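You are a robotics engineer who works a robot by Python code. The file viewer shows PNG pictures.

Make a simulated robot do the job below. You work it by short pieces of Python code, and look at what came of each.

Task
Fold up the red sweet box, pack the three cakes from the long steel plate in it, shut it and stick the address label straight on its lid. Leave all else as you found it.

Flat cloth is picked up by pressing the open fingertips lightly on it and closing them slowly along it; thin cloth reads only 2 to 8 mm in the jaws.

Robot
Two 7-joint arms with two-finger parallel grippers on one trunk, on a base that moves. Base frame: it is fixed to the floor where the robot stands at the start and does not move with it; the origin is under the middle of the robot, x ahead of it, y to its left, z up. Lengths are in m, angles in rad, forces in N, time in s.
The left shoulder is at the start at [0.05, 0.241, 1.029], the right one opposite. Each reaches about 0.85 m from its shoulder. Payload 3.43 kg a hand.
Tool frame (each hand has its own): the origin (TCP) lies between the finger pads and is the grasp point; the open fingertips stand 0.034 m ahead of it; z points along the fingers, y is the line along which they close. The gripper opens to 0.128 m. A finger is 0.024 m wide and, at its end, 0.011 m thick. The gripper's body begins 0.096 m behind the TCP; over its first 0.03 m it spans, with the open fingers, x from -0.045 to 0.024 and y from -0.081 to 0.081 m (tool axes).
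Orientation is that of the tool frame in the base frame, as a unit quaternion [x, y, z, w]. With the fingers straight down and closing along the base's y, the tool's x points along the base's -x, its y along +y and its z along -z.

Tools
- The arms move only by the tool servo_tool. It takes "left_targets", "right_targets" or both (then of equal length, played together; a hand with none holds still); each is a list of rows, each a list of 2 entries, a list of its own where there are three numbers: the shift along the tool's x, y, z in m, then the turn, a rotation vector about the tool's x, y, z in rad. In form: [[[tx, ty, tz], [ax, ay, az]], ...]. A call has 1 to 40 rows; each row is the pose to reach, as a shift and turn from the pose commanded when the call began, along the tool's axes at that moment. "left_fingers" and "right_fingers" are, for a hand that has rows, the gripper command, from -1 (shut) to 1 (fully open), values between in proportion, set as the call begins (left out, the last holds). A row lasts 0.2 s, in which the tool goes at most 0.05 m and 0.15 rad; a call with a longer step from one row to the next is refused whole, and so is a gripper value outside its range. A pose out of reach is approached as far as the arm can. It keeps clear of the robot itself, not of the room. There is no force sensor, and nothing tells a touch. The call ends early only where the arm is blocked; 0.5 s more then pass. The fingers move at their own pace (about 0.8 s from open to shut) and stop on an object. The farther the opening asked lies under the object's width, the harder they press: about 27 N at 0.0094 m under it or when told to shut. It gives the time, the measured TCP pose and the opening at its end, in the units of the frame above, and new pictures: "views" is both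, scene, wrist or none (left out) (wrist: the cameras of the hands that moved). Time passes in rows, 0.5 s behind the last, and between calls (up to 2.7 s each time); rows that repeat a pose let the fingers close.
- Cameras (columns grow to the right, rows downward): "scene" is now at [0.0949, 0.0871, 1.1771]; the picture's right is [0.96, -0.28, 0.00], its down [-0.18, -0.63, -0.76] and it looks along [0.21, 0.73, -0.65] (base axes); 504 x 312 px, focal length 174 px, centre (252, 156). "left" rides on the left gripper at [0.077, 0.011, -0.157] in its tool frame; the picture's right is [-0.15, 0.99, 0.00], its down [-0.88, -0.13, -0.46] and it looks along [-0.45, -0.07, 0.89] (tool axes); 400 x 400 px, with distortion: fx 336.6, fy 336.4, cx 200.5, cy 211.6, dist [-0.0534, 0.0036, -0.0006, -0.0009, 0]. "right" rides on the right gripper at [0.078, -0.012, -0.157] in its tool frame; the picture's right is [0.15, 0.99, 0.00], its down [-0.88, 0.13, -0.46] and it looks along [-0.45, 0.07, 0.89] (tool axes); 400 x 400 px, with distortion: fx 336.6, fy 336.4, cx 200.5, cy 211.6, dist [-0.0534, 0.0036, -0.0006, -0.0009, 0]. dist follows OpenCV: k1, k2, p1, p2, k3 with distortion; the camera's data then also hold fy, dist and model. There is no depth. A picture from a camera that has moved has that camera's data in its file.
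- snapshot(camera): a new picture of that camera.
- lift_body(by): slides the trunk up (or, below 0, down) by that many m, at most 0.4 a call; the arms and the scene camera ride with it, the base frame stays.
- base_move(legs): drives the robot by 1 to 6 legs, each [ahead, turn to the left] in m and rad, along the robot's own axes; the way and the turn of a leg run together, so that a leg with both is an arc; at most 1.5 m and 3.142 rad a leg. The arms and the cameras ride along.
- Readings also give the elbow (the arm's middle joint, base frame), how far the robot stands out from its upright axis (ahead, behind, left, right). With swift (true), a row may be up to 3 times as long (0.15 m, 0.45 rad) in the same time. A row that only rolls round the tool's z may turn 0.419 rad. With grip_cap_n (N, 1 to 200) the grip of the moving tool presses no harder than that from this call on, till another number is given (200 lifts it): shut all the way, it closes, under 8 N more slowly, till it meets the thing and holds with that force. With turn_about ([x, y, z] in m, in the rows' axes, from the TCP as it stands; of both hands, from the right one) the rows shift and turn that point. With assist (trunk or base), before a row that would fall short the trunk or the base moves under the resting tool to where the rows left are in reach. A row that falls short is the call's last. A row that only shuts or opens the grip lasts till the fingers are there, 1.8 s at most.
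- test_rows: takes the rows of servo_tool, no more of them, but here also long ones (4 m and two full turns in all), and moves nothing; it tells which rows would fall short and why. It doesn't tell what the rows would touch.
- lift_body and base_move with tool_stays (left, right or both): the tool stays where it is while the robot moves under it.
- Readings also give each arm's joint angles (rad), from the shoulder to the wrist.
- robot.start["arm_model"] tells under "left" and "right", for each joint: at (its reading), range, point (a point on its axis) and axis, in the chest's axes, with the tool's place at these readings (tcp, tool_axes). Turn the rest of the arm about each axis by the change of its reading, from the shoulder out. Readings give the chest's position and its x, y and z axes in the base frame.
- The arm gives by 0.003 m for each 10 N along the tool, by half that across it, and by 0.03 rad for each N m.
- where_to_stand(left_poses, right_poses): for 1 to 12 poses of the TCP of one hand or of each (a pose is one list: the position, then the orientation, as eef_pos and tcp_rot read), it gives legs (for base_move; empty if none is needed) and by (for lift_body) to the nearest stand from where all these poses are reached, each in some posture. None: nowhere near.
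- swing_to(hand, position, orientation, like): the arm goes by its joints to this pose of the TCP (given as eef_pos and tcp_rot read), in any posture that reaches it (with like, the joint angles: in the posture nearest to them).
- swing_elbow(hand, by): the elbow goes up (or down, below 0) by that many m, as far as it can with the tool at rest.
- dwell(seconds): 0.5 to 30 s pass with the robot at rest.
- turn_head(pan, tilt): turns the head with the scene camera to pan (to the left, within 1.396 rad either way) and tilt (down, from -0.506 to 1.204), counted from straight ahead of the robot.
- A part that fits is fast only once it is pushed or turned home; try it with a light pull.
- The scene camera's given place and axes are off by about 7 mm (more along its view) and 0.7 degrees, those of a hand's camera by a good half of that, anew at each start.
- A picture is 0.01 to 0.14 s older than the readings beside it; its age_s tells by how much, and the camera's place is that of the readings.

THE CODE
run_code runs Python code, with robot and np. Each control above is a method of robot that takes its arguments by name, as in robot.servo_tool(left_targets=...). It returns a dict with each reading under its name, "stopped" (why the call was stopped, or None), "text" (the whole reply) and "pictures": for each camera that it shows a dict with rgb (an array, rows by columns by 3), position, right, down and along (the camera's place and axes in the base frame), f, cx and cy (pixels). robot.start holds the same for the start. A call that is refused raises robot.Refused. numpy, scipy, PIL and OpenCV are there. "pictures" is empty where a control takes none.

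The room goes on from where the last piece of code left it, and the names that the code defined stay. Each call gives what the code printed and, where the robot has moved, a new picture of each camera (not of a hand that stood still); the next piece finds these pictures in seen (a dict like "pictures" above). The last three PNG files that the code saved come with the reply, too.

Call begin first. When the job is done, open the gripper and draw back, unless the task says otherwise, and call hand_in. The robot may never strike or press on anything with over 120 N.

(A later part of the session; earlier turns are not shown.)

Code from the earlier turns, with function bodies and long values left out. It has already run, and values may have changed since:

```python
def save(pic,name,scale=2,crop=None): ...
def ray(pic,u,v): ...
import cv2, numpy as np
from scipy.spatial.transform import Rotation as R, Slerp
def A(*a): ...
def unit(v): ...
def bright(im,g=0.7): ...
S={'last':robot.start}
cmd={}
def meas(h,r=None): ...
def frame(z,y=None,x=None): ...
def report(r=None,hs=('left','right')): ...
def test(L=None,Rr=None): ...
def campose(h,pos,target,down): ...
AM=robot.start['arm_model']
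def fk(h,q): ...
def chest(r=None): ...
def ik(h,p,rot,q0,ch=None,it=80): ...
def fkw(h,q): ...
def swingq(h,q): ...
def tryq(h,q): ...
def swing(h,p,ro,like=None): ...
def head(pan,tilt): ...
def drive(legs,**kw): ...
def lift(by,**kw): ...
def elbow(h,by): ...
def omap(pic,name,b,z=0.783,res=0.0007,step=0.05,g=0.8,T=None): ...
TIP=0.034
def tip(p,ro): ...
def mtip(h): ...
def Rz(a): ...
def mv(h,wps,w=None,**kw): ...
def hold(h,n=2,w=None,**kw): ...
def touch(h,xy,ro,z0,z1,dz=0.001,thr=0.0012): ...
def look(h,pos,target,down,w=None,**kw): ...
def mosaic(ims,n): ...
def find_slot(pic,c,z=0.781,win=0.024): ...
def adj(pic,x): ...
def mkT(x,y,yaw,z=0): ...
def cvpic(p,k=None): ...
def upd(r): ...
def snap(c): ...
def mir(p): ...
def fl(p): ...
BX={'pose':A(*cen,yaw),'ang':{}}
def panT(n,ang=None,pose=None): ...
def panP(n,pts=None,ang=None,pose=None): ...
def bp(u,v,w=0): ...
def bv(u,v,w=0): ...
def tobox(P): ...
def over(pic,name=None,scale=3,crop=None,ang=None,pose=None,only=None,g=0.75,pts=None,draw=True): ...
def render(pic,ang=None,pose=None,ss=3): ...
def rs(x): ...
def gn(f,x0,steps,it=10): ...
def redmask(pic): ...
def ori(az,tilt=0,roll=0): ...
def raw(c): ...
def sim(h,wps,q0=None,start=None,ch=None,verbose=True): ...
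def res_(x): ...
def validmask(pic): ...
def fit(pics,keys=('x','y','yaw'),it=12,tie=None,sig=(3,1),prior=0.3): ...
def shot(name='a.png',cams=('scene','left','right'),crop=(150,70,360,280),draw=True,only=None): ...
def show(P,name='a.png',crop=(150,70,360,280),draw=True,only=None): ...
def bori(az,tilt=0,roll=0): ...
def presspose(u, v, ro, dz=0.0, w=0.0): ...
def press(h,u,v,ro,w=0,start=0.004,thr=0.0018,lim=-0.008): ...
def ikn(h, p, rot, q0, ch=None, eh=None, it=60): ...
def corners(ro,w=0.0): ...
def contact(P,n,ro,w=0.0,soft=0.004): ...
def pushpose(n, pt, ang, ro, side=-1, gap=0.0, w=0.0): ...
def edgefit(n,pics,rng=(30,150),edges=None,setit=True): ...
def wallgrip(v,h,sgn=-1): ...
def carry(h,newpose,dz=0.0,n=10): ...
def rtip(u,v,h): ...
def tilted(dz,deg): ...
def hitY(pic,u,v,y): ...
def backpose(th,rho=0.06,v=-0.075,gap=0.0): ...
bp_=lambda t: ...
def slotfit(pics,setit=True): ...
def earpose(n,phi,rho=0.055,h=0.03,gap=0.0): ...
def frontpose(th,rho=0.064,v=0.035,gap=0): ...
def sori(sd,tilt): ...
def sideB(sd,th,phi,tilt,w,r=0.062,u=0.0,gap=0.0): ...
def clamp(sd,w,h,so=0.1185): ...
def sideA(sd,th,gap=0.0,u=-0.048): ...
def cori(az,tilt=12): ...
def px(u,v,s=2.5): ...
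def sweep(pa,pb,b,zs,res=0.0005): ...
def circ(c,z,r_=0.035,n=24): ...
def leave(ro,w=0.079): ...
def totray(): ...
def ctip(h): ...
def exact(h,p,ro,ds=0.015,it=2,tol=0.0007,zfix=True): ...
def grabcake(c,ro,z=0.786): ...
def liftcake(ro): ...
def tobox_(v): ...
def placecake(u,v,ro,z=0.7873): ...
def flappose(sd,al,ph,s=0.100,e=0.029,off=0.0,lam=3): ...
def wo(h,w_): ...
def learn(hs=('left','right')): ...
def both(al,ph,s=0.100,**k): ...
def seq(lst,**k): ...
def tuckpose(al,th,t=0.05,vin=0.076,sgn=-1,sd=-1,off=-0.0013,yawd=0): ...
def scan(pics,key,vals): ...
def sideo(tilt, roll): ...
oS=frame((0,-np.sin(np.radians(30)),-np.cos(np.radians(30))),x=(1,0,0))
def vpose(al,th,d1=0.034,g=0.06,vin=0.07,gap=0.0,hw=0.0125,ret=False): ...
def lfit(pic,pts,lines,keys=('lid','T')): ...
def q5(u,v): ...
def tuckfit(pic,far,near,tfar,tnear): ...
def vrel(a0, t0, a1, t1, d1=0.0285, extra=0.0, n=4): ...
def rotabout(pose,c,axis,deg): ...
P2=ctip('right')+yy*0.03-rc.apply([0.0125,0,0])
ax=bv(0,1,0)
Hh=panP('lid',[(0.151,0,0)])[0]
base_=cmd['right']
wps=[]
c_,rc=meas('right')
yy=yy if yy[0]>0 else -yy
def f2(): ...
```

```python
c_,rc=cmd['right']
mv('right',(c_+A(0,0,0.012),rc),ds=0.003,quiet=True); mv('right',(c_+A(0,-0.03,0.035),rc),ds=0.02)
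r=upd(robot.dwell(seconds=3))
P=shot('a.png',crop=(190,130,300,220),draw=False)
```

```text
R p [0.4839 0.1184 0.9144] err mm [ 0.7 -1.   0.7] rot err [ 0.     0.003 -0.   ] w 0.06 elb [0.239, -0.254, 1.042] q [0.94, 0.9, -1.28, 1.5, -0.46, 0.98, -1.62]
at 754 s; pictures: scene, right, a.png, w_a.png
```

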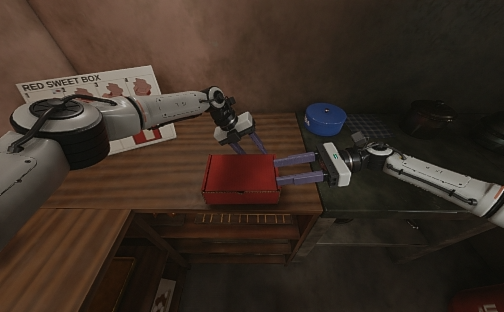

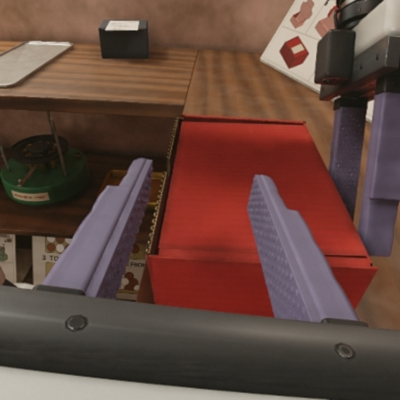

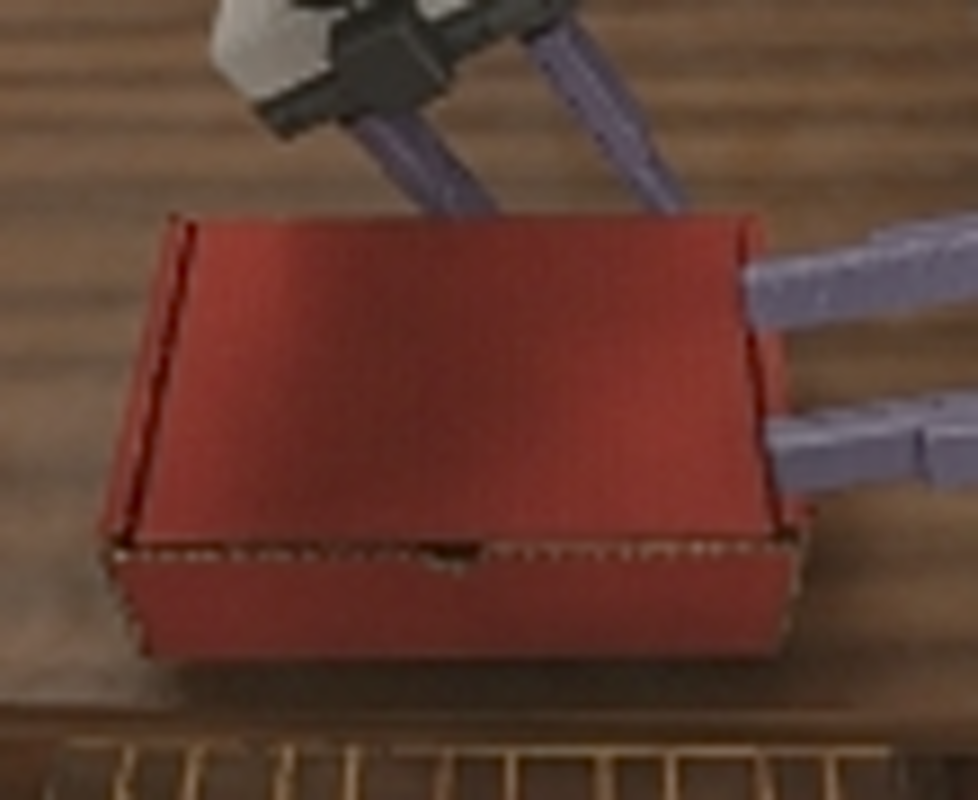

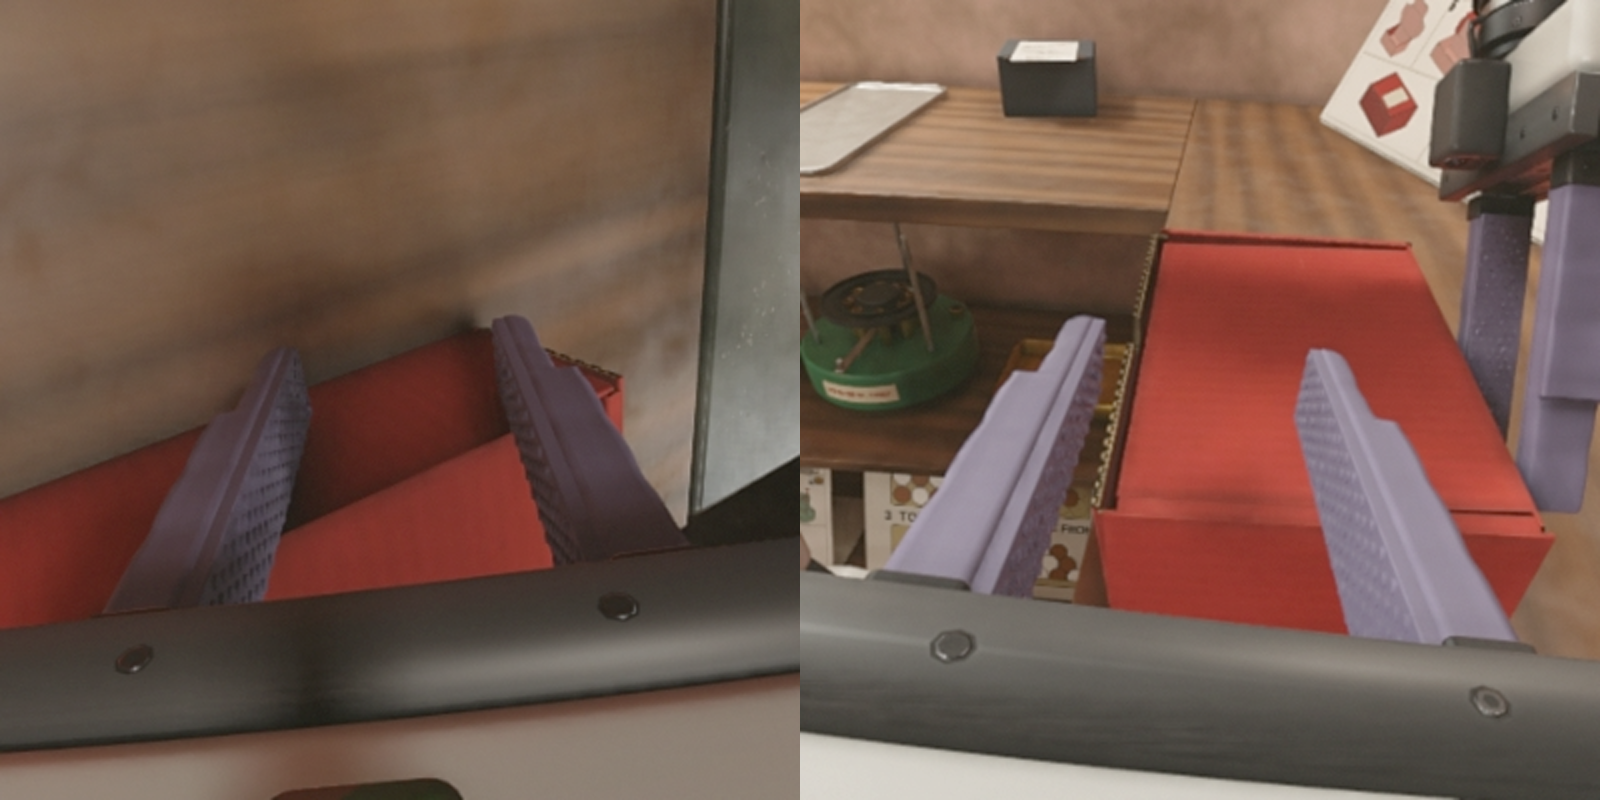

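```python
BX['ang'].update(lid=93,T=88,dL=88,dR=88)
mv('left',[tip(bp(0.099,-0.055,0.042),oS),tip(bp(0.10,0.0,0.13),oS),tip(bp(0.0,0.12,0.17),oS)],ds=0.025,quiet=True)
mv('right',[tip((0.46,0.06,0.97),sideo(50,60)),tip((0.46,0.04,1.0),ori(90,30))],quiet=True)
for nm in ('pt0','pt1','pc'):
    try: print(nm,np.round(globals()[nm]['position'],2))
    except Exception as e: print(nm,e)
cp=campose('left',A(0.50,0.60,1.08),A(0.755,0.72,0.87),(0,0,-1))
print(cp[0],cp[0]+cp[1].apply([0,0,TIP])); sim('left',[tip((0.5,0.45,0.97),ori(0,20)),cp])
```

```text
pt0 [0.24 0.5  1.25]
pt1 [0.13 0.61 1.21]
pc [-0.06  0.37  1.36]
[0.6283 0.6603 0.9771] [0.6586 0.6746 0.9714]
  sim l [ 2.21  0.9  -2.14  2.06 -1.57  1.19  1.1 ] err 0.0000 min|q6| 1.11 elb [0.23 0.69 1.28] wr [0.41 0.45 1.22]
  sim l [ 2.03  0.82 -2.55  1.82 -2.84  1.2   2.3 ] err 0.0608 min|q6| 1.05 elb [0.27 0.68 1.25] wr [0.45 0.52 1.06]
at 761 s; pictures: scene, right, left
```

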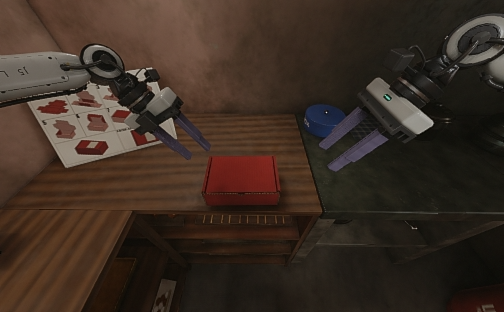

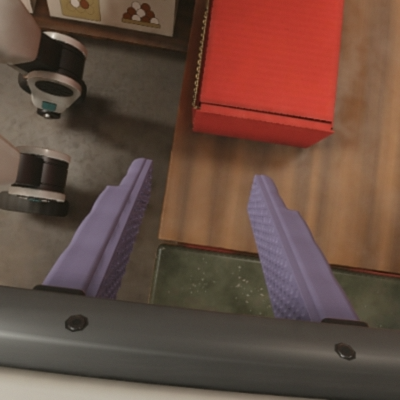

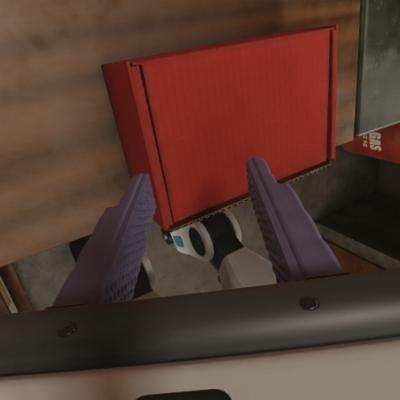

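```python
wl=[tip((0.50,0.45,0.96),cori(120,5)),tip((0.52,0.52,0.96),cori(60,20)),tip((0.62,0.62,0.93),cori(25,25))]
sim('left',wl); mv('left',wl,w=0.128)
psh=hold('left',1,views='wrist',quiet=True)['pictures']['left']; save(bright(psh['rgb'][::-1,::-1],0.9),'a.png',3)
```

```text
sim l [ 1.99  0.68 -1.97  1.61 -1.27  1.52 -0.21] err 0.0000 min|q6| 1.18 elb [0.3  0.64 1.26] wr [0.51 0.43 1.23]
  sim l [ 2.04  0.78 -2.04  1.79 -1.59  1.52 -1.15] err 0.0000 min|q6| 1.52 elb [0.28 0.66 1.26] wr [0.47 0.44 1.21]
  sim l [ 1.94  0.95 -2.08  1.54 -1.73  1.14 -2.08] err 0.0000 min|q6| 1.14 elb [0.25 0.7  1.23] wr [0.52 0.57 1.17]
L p [0.606  0.6144 0.9612] err mm [-0.9  0.5  0.4] rot err [-0.002 -0.003 -0.003] w 0.1281 elb [0.249, 0.696, 1.226] q [1.94, 0.95, -2.07, 1.54, -1.74, 1.14, -2.08]
at 767 s; pictures: scene, left, a.png
```

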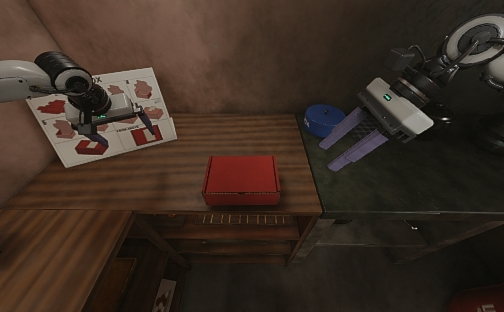

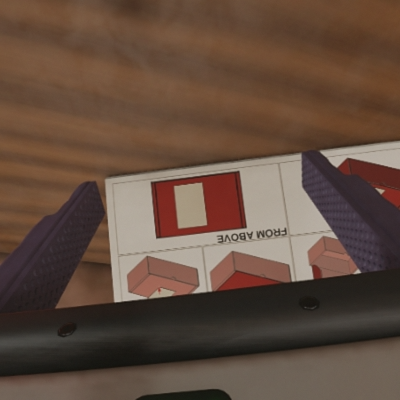

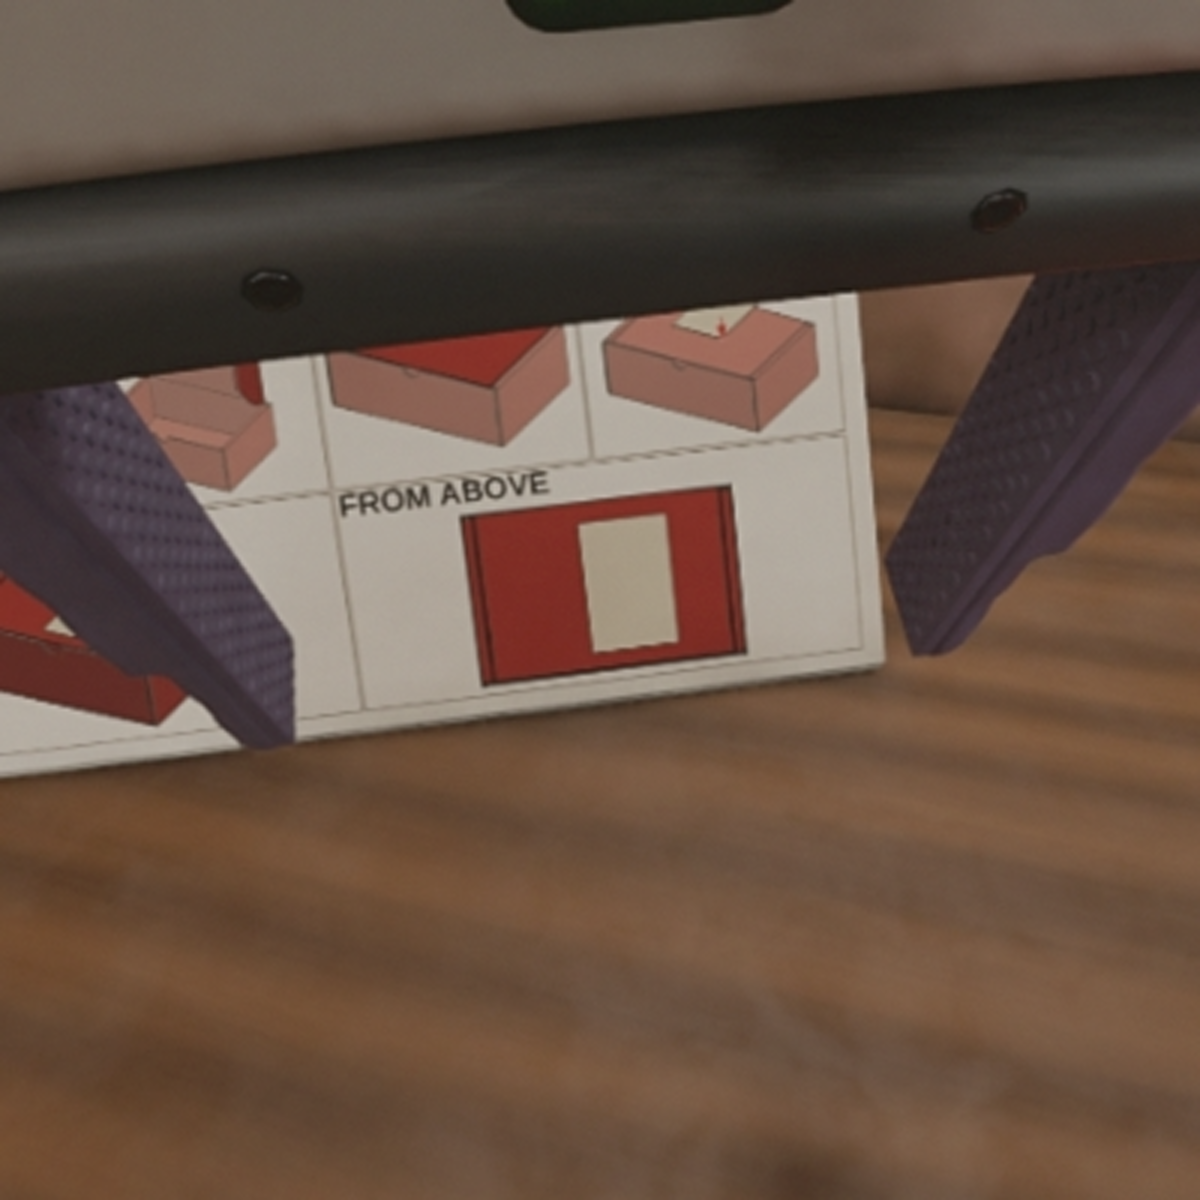

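```python
src_=np.float32([(461,517),(731,485),(747,653),(482,686)]); dst_=np.float32([(-118,76),(118,76),(118,-76),(-118,-76)])
Hm=cv2.getPerspectiveTransform(src_,dst_); lab=cv2.perspectiveTransform(np.float32([[(578,524),(665,513),(679,642),(594,653)]]),Hm)[0]; print(lab.round(1),lab.mean(0))
mv('left',tip((0.64,0.62,1.02),cori(25,33)))
psh2=hold('left',1,views='wrist',quiet=True)['pictures']['left']; save(bright(psh2['rgb'][::-1,::-1],0.9),'a.png',4,(30,100,330,330))
```

```text
[[-18.3  57.7]
 [ 58.1  58.3]
 [ 58.8 -58.4]
 [-16.9 -58.8]] [20.4155 -0.2849]
L p [0.6249 0.6123 1.0496] err mm [1.7 0.1 1.1] rot err [ 0.004 -0.002  0.001] w 0.1281 elb [0.243, 0.695, 1.255] q [2.08, 0.93, -2.04, 1.56, -1.78, 1.23, -2.07]
at 768 s; pictures: scene, left, a.png
```

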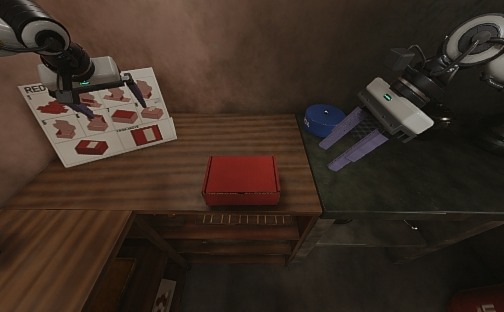

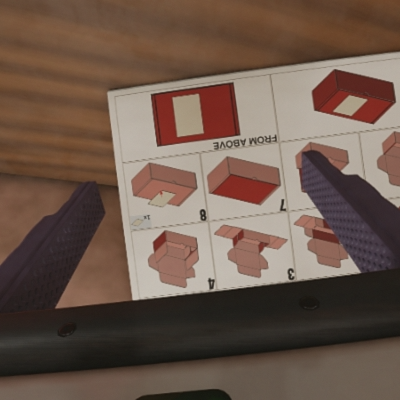

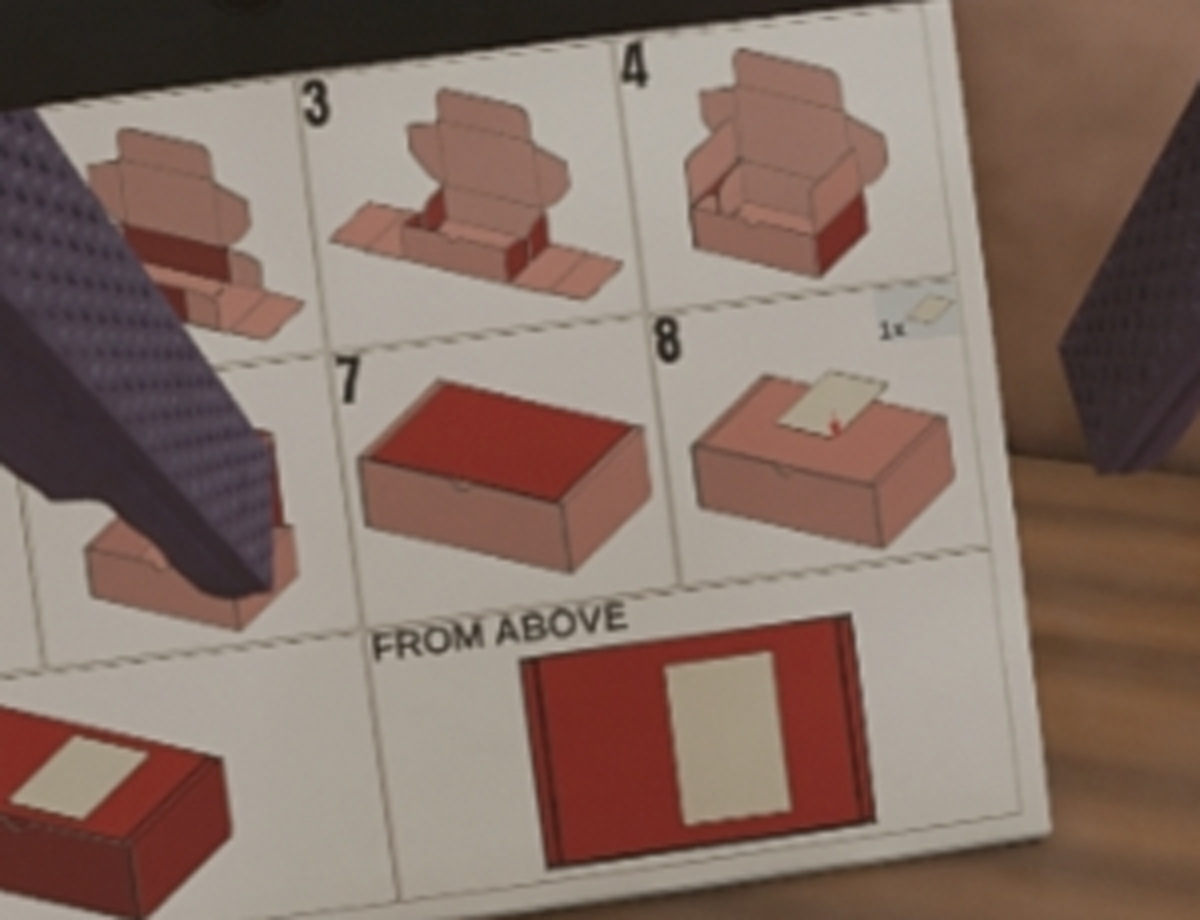

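```python
wl=[tip((0.45,0.72,1.0),cori(60,15)),tip((0.27,0.92,0.95),cori(80,0))]
sim('left',wl); mv('left',wl)
pd1=hold('left',1,views='wrist',quiet=True)['pictures']['left']; save(bright(pd1['rgb'][::-1,::-1],0.9),'a.png',2.5)
wl=[tip((0.29,0.90,0.93),cori(75,35))]
sim('left',wl); mv('left',wl)
pd2=hold('left',1,views='wrist',quiet=True)['pictures']['left']; save(bright(pd2['rgb'][::-1,::-1],0.9),'b.png',2.5)
```

```text
sim l [ 2.27  1.35 -2.08  1.77 -1.66  1.68 -1.74] err 0.0000 min|q6| 1.27 elb [0.13 0.75 1.21] wr [0.42 0.66 1.26]
  sim l [ 2.36  1.79 -1.94  1.29 -1.85  1.91 -2.27] err 0.0000 min|q6| 1.70 elb [0.03 0.76 1.12] wr [0.27 0.92 1.22]
L p [0.2692 0.9193 0.9815] err mm [-0.8 -0.7 -2.5] rot err [-0.004 -0.005  0.003] w 0.1281 elb [0.031, 0.76, 1.127] q [2.34, 1.79, -1.93, 1.29, -1.83, 1.9, -2.26]
  sim l [ 2.22  2.09 -2.01  2.06 -2.37  1.65 -1.92] err 0.0000 min|q6| 1.65 elb [-0.04  0.73  1.08] wr [0.25 0.75 1.15]
L p [0.2852 0.8823 0.9581] err mm [0.2 1.1 0.2] rot err [ 0.002  0.002 -0.   ] w 0.1281 elb [-0.042, 0.736, 1.088] q [2.15, 2.07, -1.98, 2.06, -2.35, 1.62, -1.9]
at 773 s; pictures: scene, left, a.png, b.png
```

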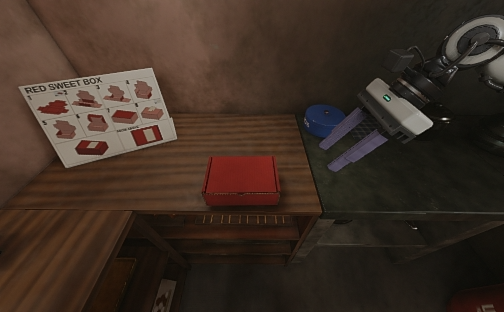

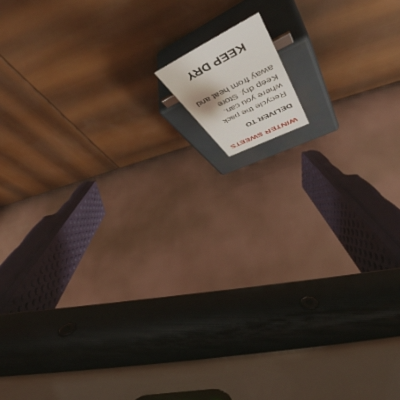

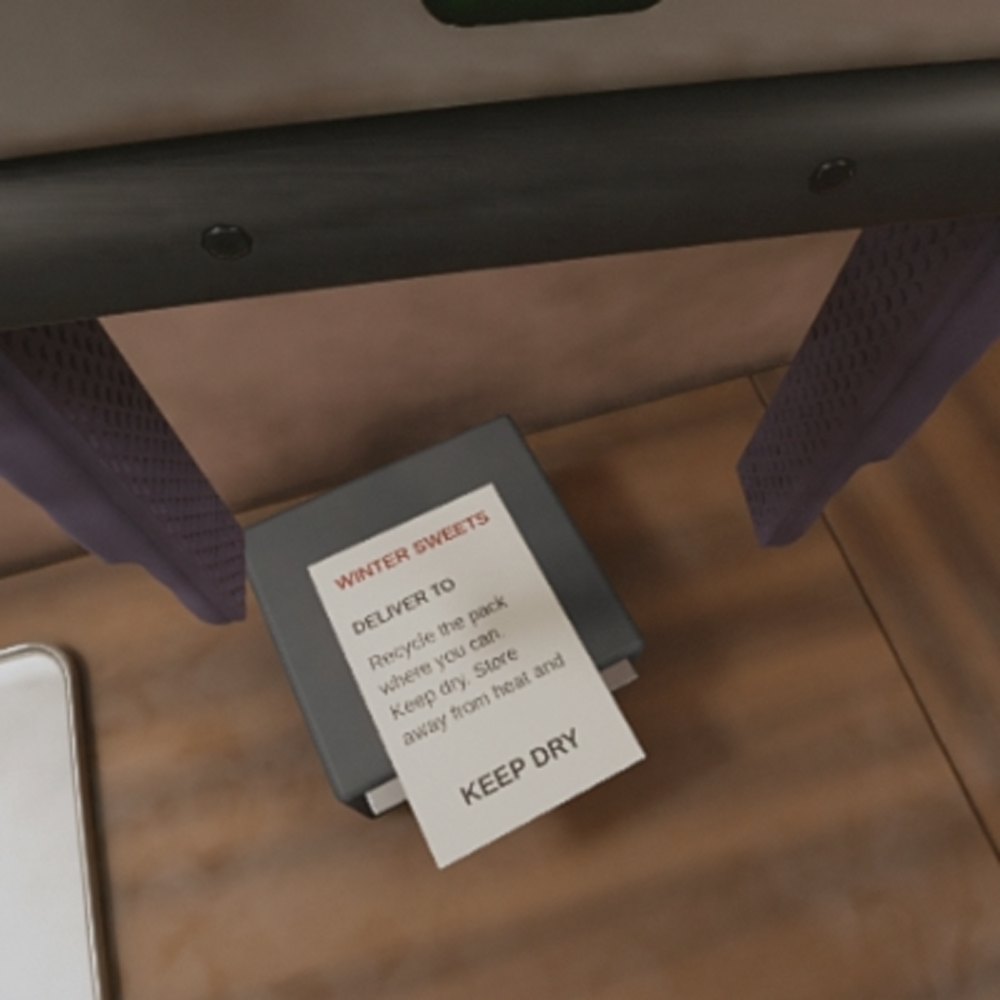

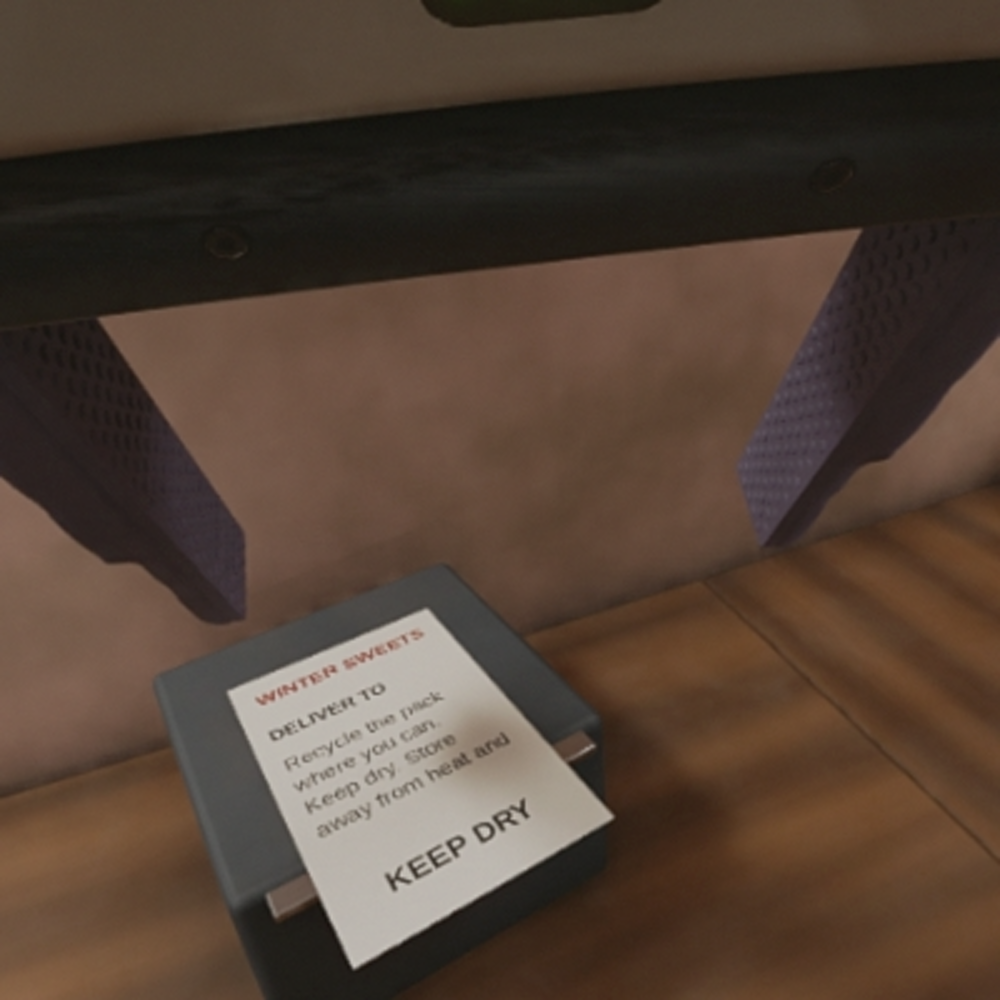

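```python
def fx(u,v,s=2.5): return (399-((u+0.5)/s-0.5),399-((v+0.5)/s-0.5))
def tri2(obs):
    Am=np.zeros((3,3)); b_=np.zeros(3); rs=[]
    for pic,uv in obs:
        o,d=ray(pic,*uv); d=unit(d); M=np.eye(3)-np.outer(d,d); Am+=M; b_+=M@o; rs.append((o,M))
    X=np.linalg.solve(Am,b_); return X,max(np.linalg.norm(M@(X-o)) for o,M in rs)
names=['FL','FR','NR','NL','dFL','dFR','dNR','dNL','pL','pR']
a1=[(308,566),(492,484),(647,757),(442,869),(243,528),(508,415),(645,645),(338,800),(372,814),(638,676)]
a2=[(227,691),(428,608),(615,818),(354,970),(153,682),(443,563),(603,722),(232,908),(275,921),(594,748)]
LC={}
for n_,p1_,p2_ in zip(names,a1,a2):
    X,e=tri2([(pd1,fx(*p1_)),(pd2,fx(*p2_))]); LC[n_]=X; print(n_,X.round(4),round(e*1000,1))
for a_,b_ in (('FL','FR'),('NL','NR'),('NL','FL'),('NR','FR')):
    d=LC[b_]-LC[a_]; print(a_,b_,np.linalg.norm(d).round(4),np.degrees(np.arctan2(d[1],d[0])).round(2))
```

```text
FL [0.2115 0.9685 0.8555] 0.7
FR [0.2866 0.979  0.8561] 0.5
NR [0.3041 0.8669 0.8558] 0.8
NL [0.2291 0.8553 0.856 ] 1.0
dFL [0.1879 0.9947 0.8483] 2.7
dFR [0.3023 1.0077 0.8537] 0.9
dNR [0.3194 0.9032 0.8515] 0.6
dNL [0.203  0.8859 0.8538] 0.3
pL [0.2126 0.8784 0.8527] 0.2
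pR [0.3118 0.8935 0.8533] 1.1
FL FR 0.0759 7.99
NL NR 0.0759 8.84
NL FL 0.1146 98.85
NR FR 0.1135 98.86
at 773 s; pictures: none, as the robot has not moved
```

```python
def hori(az,beta,side):
    a=np.radians(az); b_=np.radians(beta)
    return frame((np.cos(a)*np.cos(b_),np.sin(a)*np.cos(b_),-np.sin(b_)),x=side*A(-np.sin(a),np.cos(a),0))   # side +1: camera on the left
AZ=98.7; dl=A(np.cos(np.radians(AZ)),np.sin(np.radians(AZ)),0); NE=A(0.2666,0.8611,0.8556)
def chof(x,y,hd,z): return (A(x,y,z),Rz(hd).as_matrix())
def search(h,pose,ch,n=60,seed=0):
    rg=np.array(AM[h]['range']); rs=np.random.RandomState(seed); out=[]
    for i in range(n):
        q,e,pts=ik(h,*pose,rg[:,0]+(rg[:,1]-rg[:,0])*(0.1+0.8*rs.rand(7)),ch,it=120)
        if e<5e-4: out.append((np.minimum(q-rg[:,0],rg[:,1]-q).min(),q,pts))
    out.sort(key=lambda t:-t[0]); return out
for nm,ch,pose in (('pick h0',chof(0.0135,0.213,0.0,1.16),lambda s:tip(NE+dl*0.018,hori(AZ,6,s))),
                   ('pick h0 back',chof(-0.08,0.213,0.0,1.16),lambda s:tip(NE+dl*0.018,hori(AZ,6,s))),
                   ('pick h.5',chof(-0.03,0.213,0.5,1.16),lambda s:tip(NE+dl*0.018,hori(AZ,6,s))),
                   ('place',chof(-0.10,0.213,0.0,1.16),lambda s:tip(bp(-0.04,-0.02,0.097),hori(0,10,s)))):
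    for s in (1,-1):
        o=search('left',pose(s),ch,40); print(nm,s,len(o))
        for m,q,pts in o[:4]: print('   %.2f'%m,q.round(2),'elb',pts[3].round(2),'wr',pts[5].round(2))
print(robot.start['stands out'])
```

```text
pick h0 1 27
   0.52 [-0.22  0.24  0.34  1.85 -1.16 -1.49 -0.14] elb [0.02 0.53 0.86] wr [0.3  0.61 0.88]
   0.47 [-0.24  0.29  0.3   1.85 -1.12 -1.54 -0.12] elb [0.01 0.55 0.87] wr [0.3  0.61 0.88]
   0.38 [-0.27  0.38  0.23  1.85 -1.04 -1.63 -0.07] elb [0.01 0.57 0.88] wr [0.3  0.61 0.88]
   0.13 [ 0.04 -0.21  0.75  1.85  1.63  0.97  2.87] elb [0.09 0.4  0.85] wr [0.3  0.61 0.88]
pick h0 -1 27
   0.56 [-0.19  0.16  0.39  1.85  1.93  1.41 -0.17] elb [0.02 0.51 0.86] wr [0.3  0.61 0.88]
   0.33 [-0.28  0.44  0.19  1.85  2.15  1.68 -0.04] elb [0.   0.59 0.89] wr [0.3  0.61 0.88]
   0.21 [ 0.03 -0.19  0.73  1.85  1.65  0.99 -0.27] elb [0.09 0.41 0.85] wr [0.3  0.61 0.88]
   0.15 [-0.31  0.66  0.03  1.85  2.34  1.86  0.11] elb [0.01 0.65 0.92] wr [0.3  0.61 0.88]
pick h0 back 1 34
   0.48 [ 0.08  0.28  0.22  1.56 -1.2  -1.52 -0.13] elb [0.01 0.55 0.87] wr [0.3  0.61 0.88]
   0.45 [ 0.07  0.32  0.18  1.56 -1.16 -1.56 -0.12] elb [0.01 0.55 0.87] wr [0.3  0.61 0.88]
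   0.40 [ 0.06  0.38  0.13  1.56 -1.1  -1.61 -0.09] elb [0.01 0.57 0.87] wr [0.3  0.61 0.88]
   0.17 [ 1.38 -0.23  2.28  1.56  2.19 -0.67  1.29] elb [0.27 0.4  1.09] wr [0.3  0.61 0.88]
pick h0 back -1 33
   0.50 [ 0.08  0.27  0.23  1.56  1.93  1.51 -0.14] elb [0.01 0.54 0.86] wr [0.3  0.61 0.88]
   0.33 [ 0.05  0.44  0.06  1.56  2.11  1.67 -0.06] elb [0.   0.59 0.88] wr [0.3  0.61 0.88]
   0.28 [ 0.27 -0.13  0.69  1.56  1.49  1.06 -0.2 ] elb [0.07 0.43 0.87] wr [0.3  0.61 0.88]
   0.27 [ 0.05  0.52 -0.02  1.56  2.19  1.74 -0.02] elb [0.   0.61 0.89] wr [0.3  0.61 0.88]
pick h.5 1 22
   0.46 [ 0.41  0.06 -0.26  1.25 -1.3  -1.45 -0.08] elb [0.02 0.53 0.88] wr [0.3  0.61 0.88]
   0.46 [ 0.44  0.15 -0.39  1.25 -1.17 -1.55 -0.05] elb [0.01 0.55 0.89] wr [0.3  0.61 0.88]
   0.45 [ 0.41  0.05 -0.25  1.25 -1.31 -1.45 -0.08] elb [0.02 0.53 0.88] wr [0.3  0.61 0.88]
   0.41 [ 0.4   0.01 -0.18  1.25 -1.37 -1.4  -0.09] elb [0.02 0.51 0.88] wr [0.3  0.61 0.88]
pick h.5 -1 17
   0.46 [ 0.41  0.06 -0.26  1.25  1.84  1.45 -0.08] elb [0.02 0.53 0.88] wr [0.3  0.61 0.88]
   0.39 [ 0.4  -0.01 -0.15  1.25  1.74  1.38 -0.1 ] elb [0.02 0.51 0.88] wr [0.3  0.61 0.88]
   0.27 [ 0.56  0.34 -0.74  1.25  2.29  1.74  0.07] elb [0.01 0.61 0.92] wr [0.3  0.61 0.88]
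   0.15 [ 0.71  0.45 -1.05  1.25  2.57  1.86  0.21] elb [0.01 0.65 0.95] wr [0.3  0.61 0.88]
place 1 27
   0.62 [ 0.72  0.28 -1.41  1.74 -0.64 -1.38 -0.06] elb [0.15 0.52 0.93] wr [0.22 0.23 0.93]
   0.62 [ 0.73  0.29 -1.42  1.74 -0.63 -1.39 -0.05] elb [0.15 0.52 0.94] wr [0.22 0.23 0.93]
   0.55 [ 0.84  0.29 -1.55  1.74 -0.55 -1.45  0.05] elb [0.18 0.53 0.96] wr [0.22 0.23 0.93]
   0.46 [ 0.24  0.06 -0.86  1.74 -0.93 -1.   -0.46] elb [0.04 0.46 0.86] wr [0.22 0.23 0.93]
place -1 24
   0.56 [ 0.39  0.17 -1.03  1.74  2.3   1.15 -0.33] elb [0.08 0.49 0.88] wr [0.22 0.23 0.93]
   0.54 [ 0.43  0.19 -1.08  1.74  2.32  1.18 -0.29] elb [0.09 0.49 0.88] wr [0.22 0.23 0.93]
   0.53 [ 0.34  0.13 -0.97  1.74  2.27  1.1  -0.37] elb [0.06 0.48 0.87] wr [0.22 0.23 0.93]
   0.51 [ 0.3   0.11 -0.93  1.74  2.25  1.07 -0.4 ] elb [0.05 0.47 0.87] wr [0.22 0.23 0.93]
[0.413, 0.28, 0.587, 0.295]
at 773 s; pictures: none, as the robot has not moved
```

```python
mv('left',[tip((0.38,0.72,1.02),cori(90,10)),tip((0.47,0.55,1.05),cori(140,10)),tip((0.50,0.50,1.06),ori(0,30))],w=0.03)
drive([[-0.10,0]]); lift(0.05); report()
tgt=tip((0.40,0.62,1.10),hori(45,10,1))
o=search('left',tgt,chest(),40)
for m,q,pts in o[:6]: print('   %.2f'%m,q.round(2),'elb',pts[3].round(2),'wr',pts[5].round(2))
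```

```text
L p [0.484  0.4998 1.089 ] err mm [ 1.  -0.2 -0.4] rot err [ 0.001 -0.002  0.001] w 0.0296 elb [0.178, 0.73, 1.255] q [2.29, 1.15, -1.94, 2.13, -1.6, 1.37, 0.97]
base [-0.085   0.2158  0.006 ] None
chest [-0.0825  0.2138  1.2155] None
L p [0.3841 0.4986 1.137 ] err mm [0. 0. 0.] rot err [0. 0. 0.] w 0.0296 elb [0.077, 0.731, 1.302] q [2.28, 1.15, -1.93, 2.13, -1.61, 1.37, 0.97]
R p [0.3607 0.0215 1.0807] err mm [0. 0. 0.] rot err [0. 0. 0.] w 0.06 elb [0.136, -0.286, 1.229] q [1.63, 1.06, -1.43, 1.83, -1.12, 1.38, -0.8]
   0.10 [ 0.12 -0.23 -0.01  2.41  2.22  1.18  1.89] elb [0.02 0.38 0.92] wr [0.21 0.43 1.15]
   0.10 [ 0.12 -0.21 -0.01  2.41 -0.92 -1.19 -1.24] elb [0.02 0.39 0.92] wr [0.21 0.43 1.15]
   0.10 [ 0.21  0.38 -0.28  2.41 -0.76 -1.66 -0.83] elb [0.04 0.56 0.94] wr [0.21 0.43 1.15]
   0.10 [ 0.19  0.31 -0.25  2.41 -0.79 -1.61 -0.89] elb [0.04 0.54 0.93] wr [0.21 0.43 1.15]
   0.10 [ 0.37  0.71 -0.53  2.41 -0.57 -1.89 -0.54] elb [0.07 0.65 1.  ] wr [0.21 0.43 1.15]
   0.10 [ 0.24  0.47 -0.34  2.41  2.42  1.73  2.39] elb [0.05 0.59 0.95] wr [0.21 0.43 1.15]
at 781 s; pictures: scene, right, left
```

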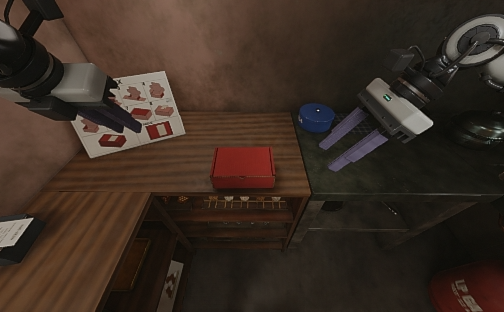

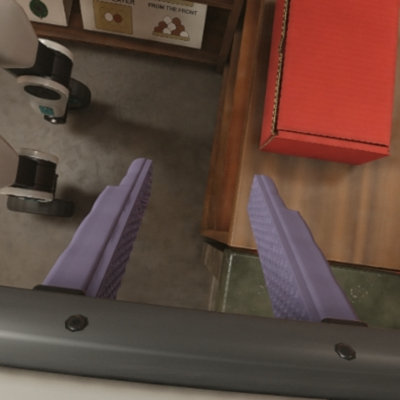

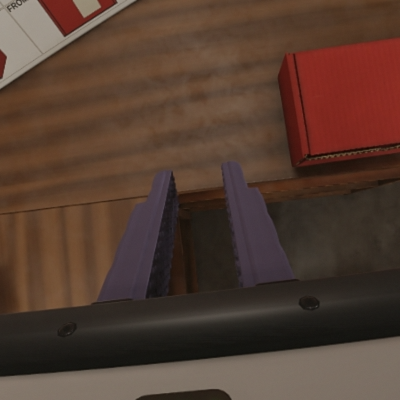

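```python
tgt=tip((0.45,0.60,1.03),hori(35,10,1))
qn,e,pts=ik('left',*tgt,[0.4,0.4,-0.5,2.2,-0.8,-1.5,-0.6]); print(qn.round(2),e,pts[3].round(2),pts[5].round(2))
q0=np.array(S['last']['left_joint angles']); c0,C0=chest()
for s in np.linspace(0,1,9):
    p,Rm,pts,_=fk('left',q0+(qn-q0)*s); print(round(s,2),'tcp',(C0@p+c0).round(2),'elb',(C0@pts[3]+c0).round(2),'wr',(C0@pts[5]+c0).round(2))
sim('left',[tip((0.33,0.76,0.97),hori(70,8,1)),tip(NE-dl*0.05+A(0,0,0.06),hori(AZ,6,1)),tip(NE-dl*0.05,hori(AZ,6,1)),tip(NE+dl*0.018,hori(AZ,6,1))],q0=qn,start=tgt)
```

```text
[ 0.12  0.57 -0.38  2.25 -0.64 -1.43 -0.51] 2.1108702184009762e-06 [0.02 0.62 0.95] [0.23 0.45 1.08]
0.0 tcp [0.39 0.5  1.14] elb [0.08 0.73 1.3 ] wr [0.27 0.5  1.34]
0.12 tcp [0.38 0.37 1.12] elb [0.12 0.72 1.28] wr [0.28 0.47 1.31]
0.25 tcp [0.36 0.26 1.15] elb [0.15 0.71 1.25] wr [0.28 0.44 1.28]
0.38 tcp [0.34 0.19 1.21] elb [0.17 0.69 1.2 ] wr [0.28 0.42 1.24]
0.5 tcp [0.35 0.19 1.28] elb [0.17 0.68 1.14] wr [0.28 0.41 1.21]
0.62 tcp [0.4  0.25 1.31] elb [0.16 0.66 1.09] wr [0.27 0.4  1.18]
0.75 tcp [0.45 0.35 1.28] elb [0.13 0.65 1.03] wr [0.26 0.41 1.15]
0.88 tcp [0.47 0.47 1.18] elb [0.08 0.63 0.99] wr [0.25 0.42 1.12]
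1.0 tcp [0.42 0.58 1.04] elb [0.02 0.62 0.95] wr [0.23 0.45 1.08]
  sim l [-0.08  0.55 -0.18  2.07 -0.91 -1.66 -0.25] err 0.0000 min|q6| 1.46 elb [-0.04  0.61  0.95] wr [0.24 0.51 1.01]
  sim l [ 0.11  0.41 -0.13  1.61 -1.07 -1.86 -0.07] err 0.0000 min|q6| 1.69 elb [0.02 0.58 0.93] wr [0.31 0.55 0.94]
  sim l [ 0.11  0.36 -0.15  1.41 -1.07 -1.79  0.11] err 0.0000 min|q6| 1.79 elb [0.02 0.56 0.93] wr [0.31 0.55 0.88]
  sim l [ 0.09  0.46 -0.06  1.36 -0.99 -1.66  0.14] err 0.0000 min|q6| 1.66 elb [0.01 0.59 0.94] wr [0.3  0.61 0.88]
at 781 s; pictures: none, as the robot has not moved
```

```python
def fkr(h,q):
    c0,C0=chest(); p,Rm,pts,_=fk(h,q); return C0@p+c0,R.from_matrix(C0@Rm),pts@C0.T+c0
qs=[]
for s in (0.2,0.4,0.62,0.8,1.0):
    q=q0+(qn-q0)*s; q[3]-=0.35*np.sin(np.pi*s); q[1]+=0.05*np.sin(np.pi*s); qs.append(q); p,ro,pts=fkr('left',q); print(s,q.round(2),p.round(2),pts[3].round(2),pts[5].round(2))
for q in qs:
    p,ro,_=fkr('left',q); swing('left',p,ro,like=q)
```

```text
0.2 [ 1.85  1.06 -1.62  1.95 -1.41  0.81  0.67] [0.45 0.36 1.15] [0.13 0.72 1.26] [0.33 0.5  1.3 ]
0.4 [ 1.42  0.96 -1.31  1.85 -1.22  0.25  0.38] [0.5  0.3  1.22] [0.16 0.7  1.19] [0.36 0.49 1.23]
0.62 [ 0.94  0.84 -0.97  1.88 -1.01 -0.37  0.05] [0.54 0.35 1.25] [0.15 0.68 1.1 ] [0.35 0.46 1.15]
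0.8 [ 0.55  0.72 -0.69  2.02 -0.84 -0.87 -0.22] [0.53 0.46 1.19] [0.11 0.65 1.02] [0.31 0.44 1.1 ]
1.0 [ 0.12  0.57 -0.38  2.25 -0.64 -1.43 -0.51] [0.42 0.58 1.04] [0.02 0.62 0.95] [0.23 0.45 1.08]
L p [0.4483 0.3579 1.1549] err mm [0. 0. 0.] rot err [0. 0. 0.] w 0.0296 elb [0.127, 0.72, 1.256] q [1.82, 1.06, -1.58, 1.95, -1.43, 0.83, 0.68]
L p [0.4996 0.2961 1.2166] err mm [0. 0. 0.] rot err [0. 0. 0.] w 0.0296 elb [0.155, 0.7, 1.189] q [1.42, 0.96, -1.31, 1.84, -1.18, 0.25, 0.34]
Traceback (most recent call last):
  File "code153", line 7, in <module>
    p,ro,_=fkr('left',q); swing('left',p,ro,like=q)
                          ~~~~~^^^^^^^^^^^^^^^^^^^^
Refused: it found no way there; nothing moved
at 785 s; pictures: scene, left
```

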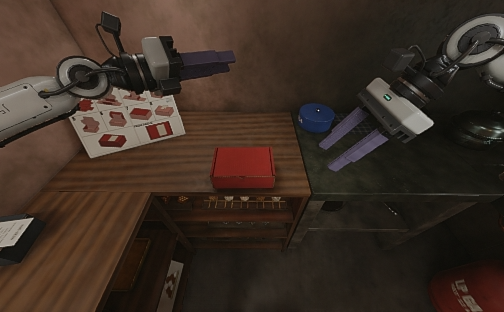

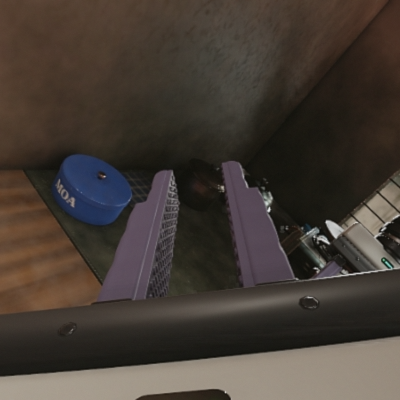

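```python
for q in qs[3:]:
    p,ro,_=fkr('left',q)
    try: swing('left',p,ro,like=q)
    except robot.Refused as e: print('refused',e)
```

```text
refused it found no way there; nothing moved
L p [0.4224 0.5814 1.036 ] err mm [0. 0. 0.] rot err [0. 0. 0.] w 0.0296 elb [0.029, 0.651, 0.981] q [0.21, 0.71, -0.51, 2.25, -0.58, -1.52, -0.38]
at 788 s; pictures: scene, left
```

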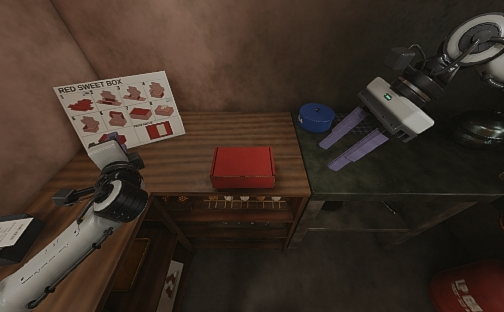

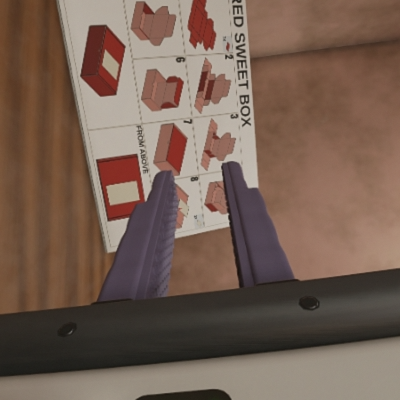

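```python
oP=hori(AZ,6,1)
wl=[tip((0.33,0.76,0.97),hori(70,8,1)),tip(NE-dl*0.045+A(0,0,0.04),oP)]
test(L=wl+[tip(NE-dl*0.045,oP),tip(NE+dl*0.018,oP)])
mv('left',wl)
ps=head(1.0,0.6); pl=snap('left')
over(pl,'a.png',2.5,draw=False,pts=[LC[k] for k in LC]); save(bright(ps['rgb']),'b.png',5,(160,90,340,250)); print(S['last']['chest position'])
```

```text
every row is in reach
L p [0.2778 0.7838 0.901 ] err mm [-0.8  0.6  1.8] rot err [0.003 0.003 0.002] w 0.0296 elb [0.014, 0.554, 0.926] q [0.1, 0.33, -0.05, 1.55, -1.15, -1.76, -0.04]
[-0.0829  0.2138  1.2158]
at 792 s; pictures: scene, left, a.png, b.png
```

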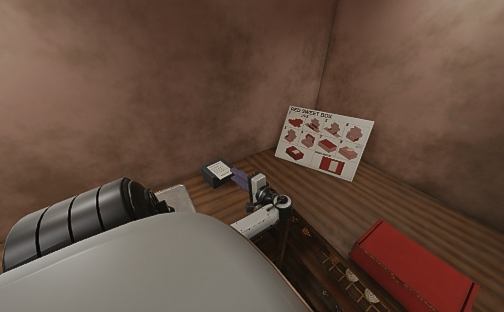

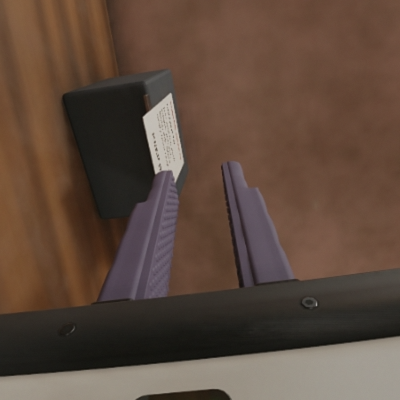

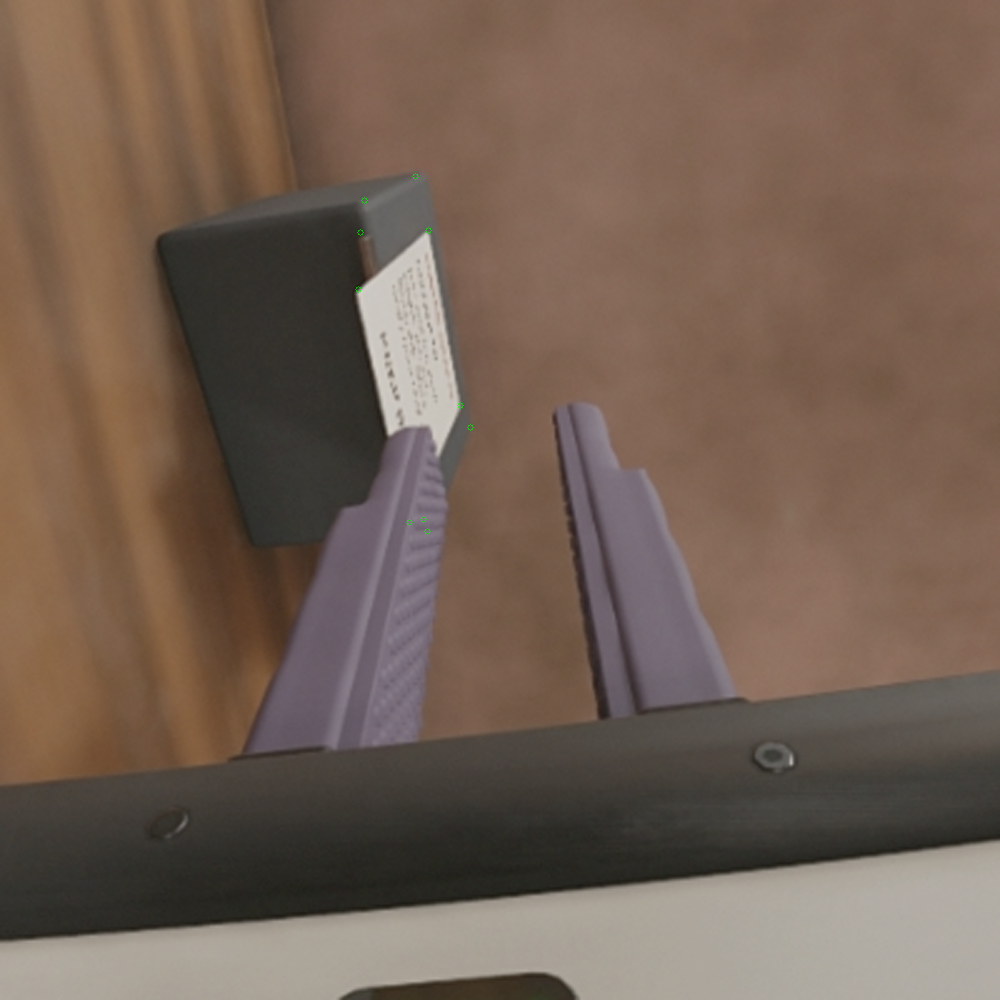

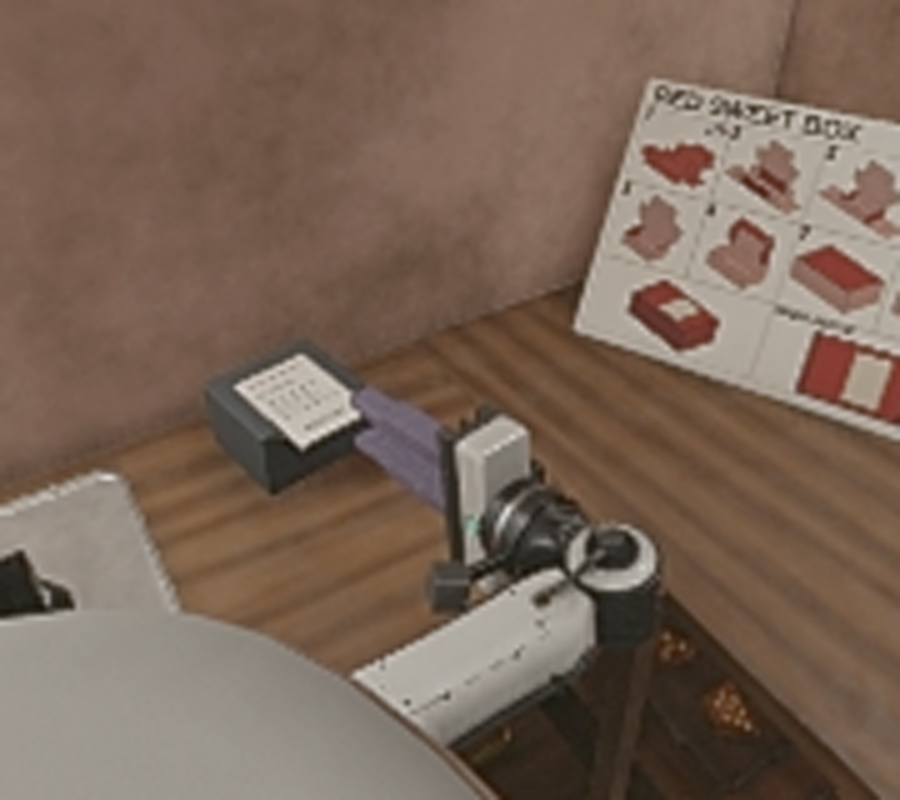

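```python
mv('left',tip(NE-dl*0.03+A(0,0,0.012),oP),ds=0.012,w=0.02)
exact('left',NE-dl*0.008+A(0,0,0.001),oP,ds=0.01); report(hs=['left'])
pl=snap('left'); over(pl,'a.png',5,(110,70,290,260),draw=False,pts=[LC[k] for k in LC]);
```

```text
L p [0.2767 0.7979 0.8722] err mm [ 0.5 -0.2  1. ] rot err [0.004 0.001 0.003] w 0.0194 elb [0.012, 0.556, 0.923] q [0.09, 0.33, -0.03, 1.45, -1.13, -1.71, 0.04]
exact left err mm [ 1.1 -0.8  0.1]
L p [0.274  0.819  0.8603] err mm [-0.6 -0.7  1.6] rot err [-0.001  0.003 -0.001] w 0.0194 elb [0.014, 0.56, 0.929] q [0.1, 0.35, -0.01, 1.38, -1.11, -1.65, 0.09]
at 795 s; pictures: scene, left, a.png
```

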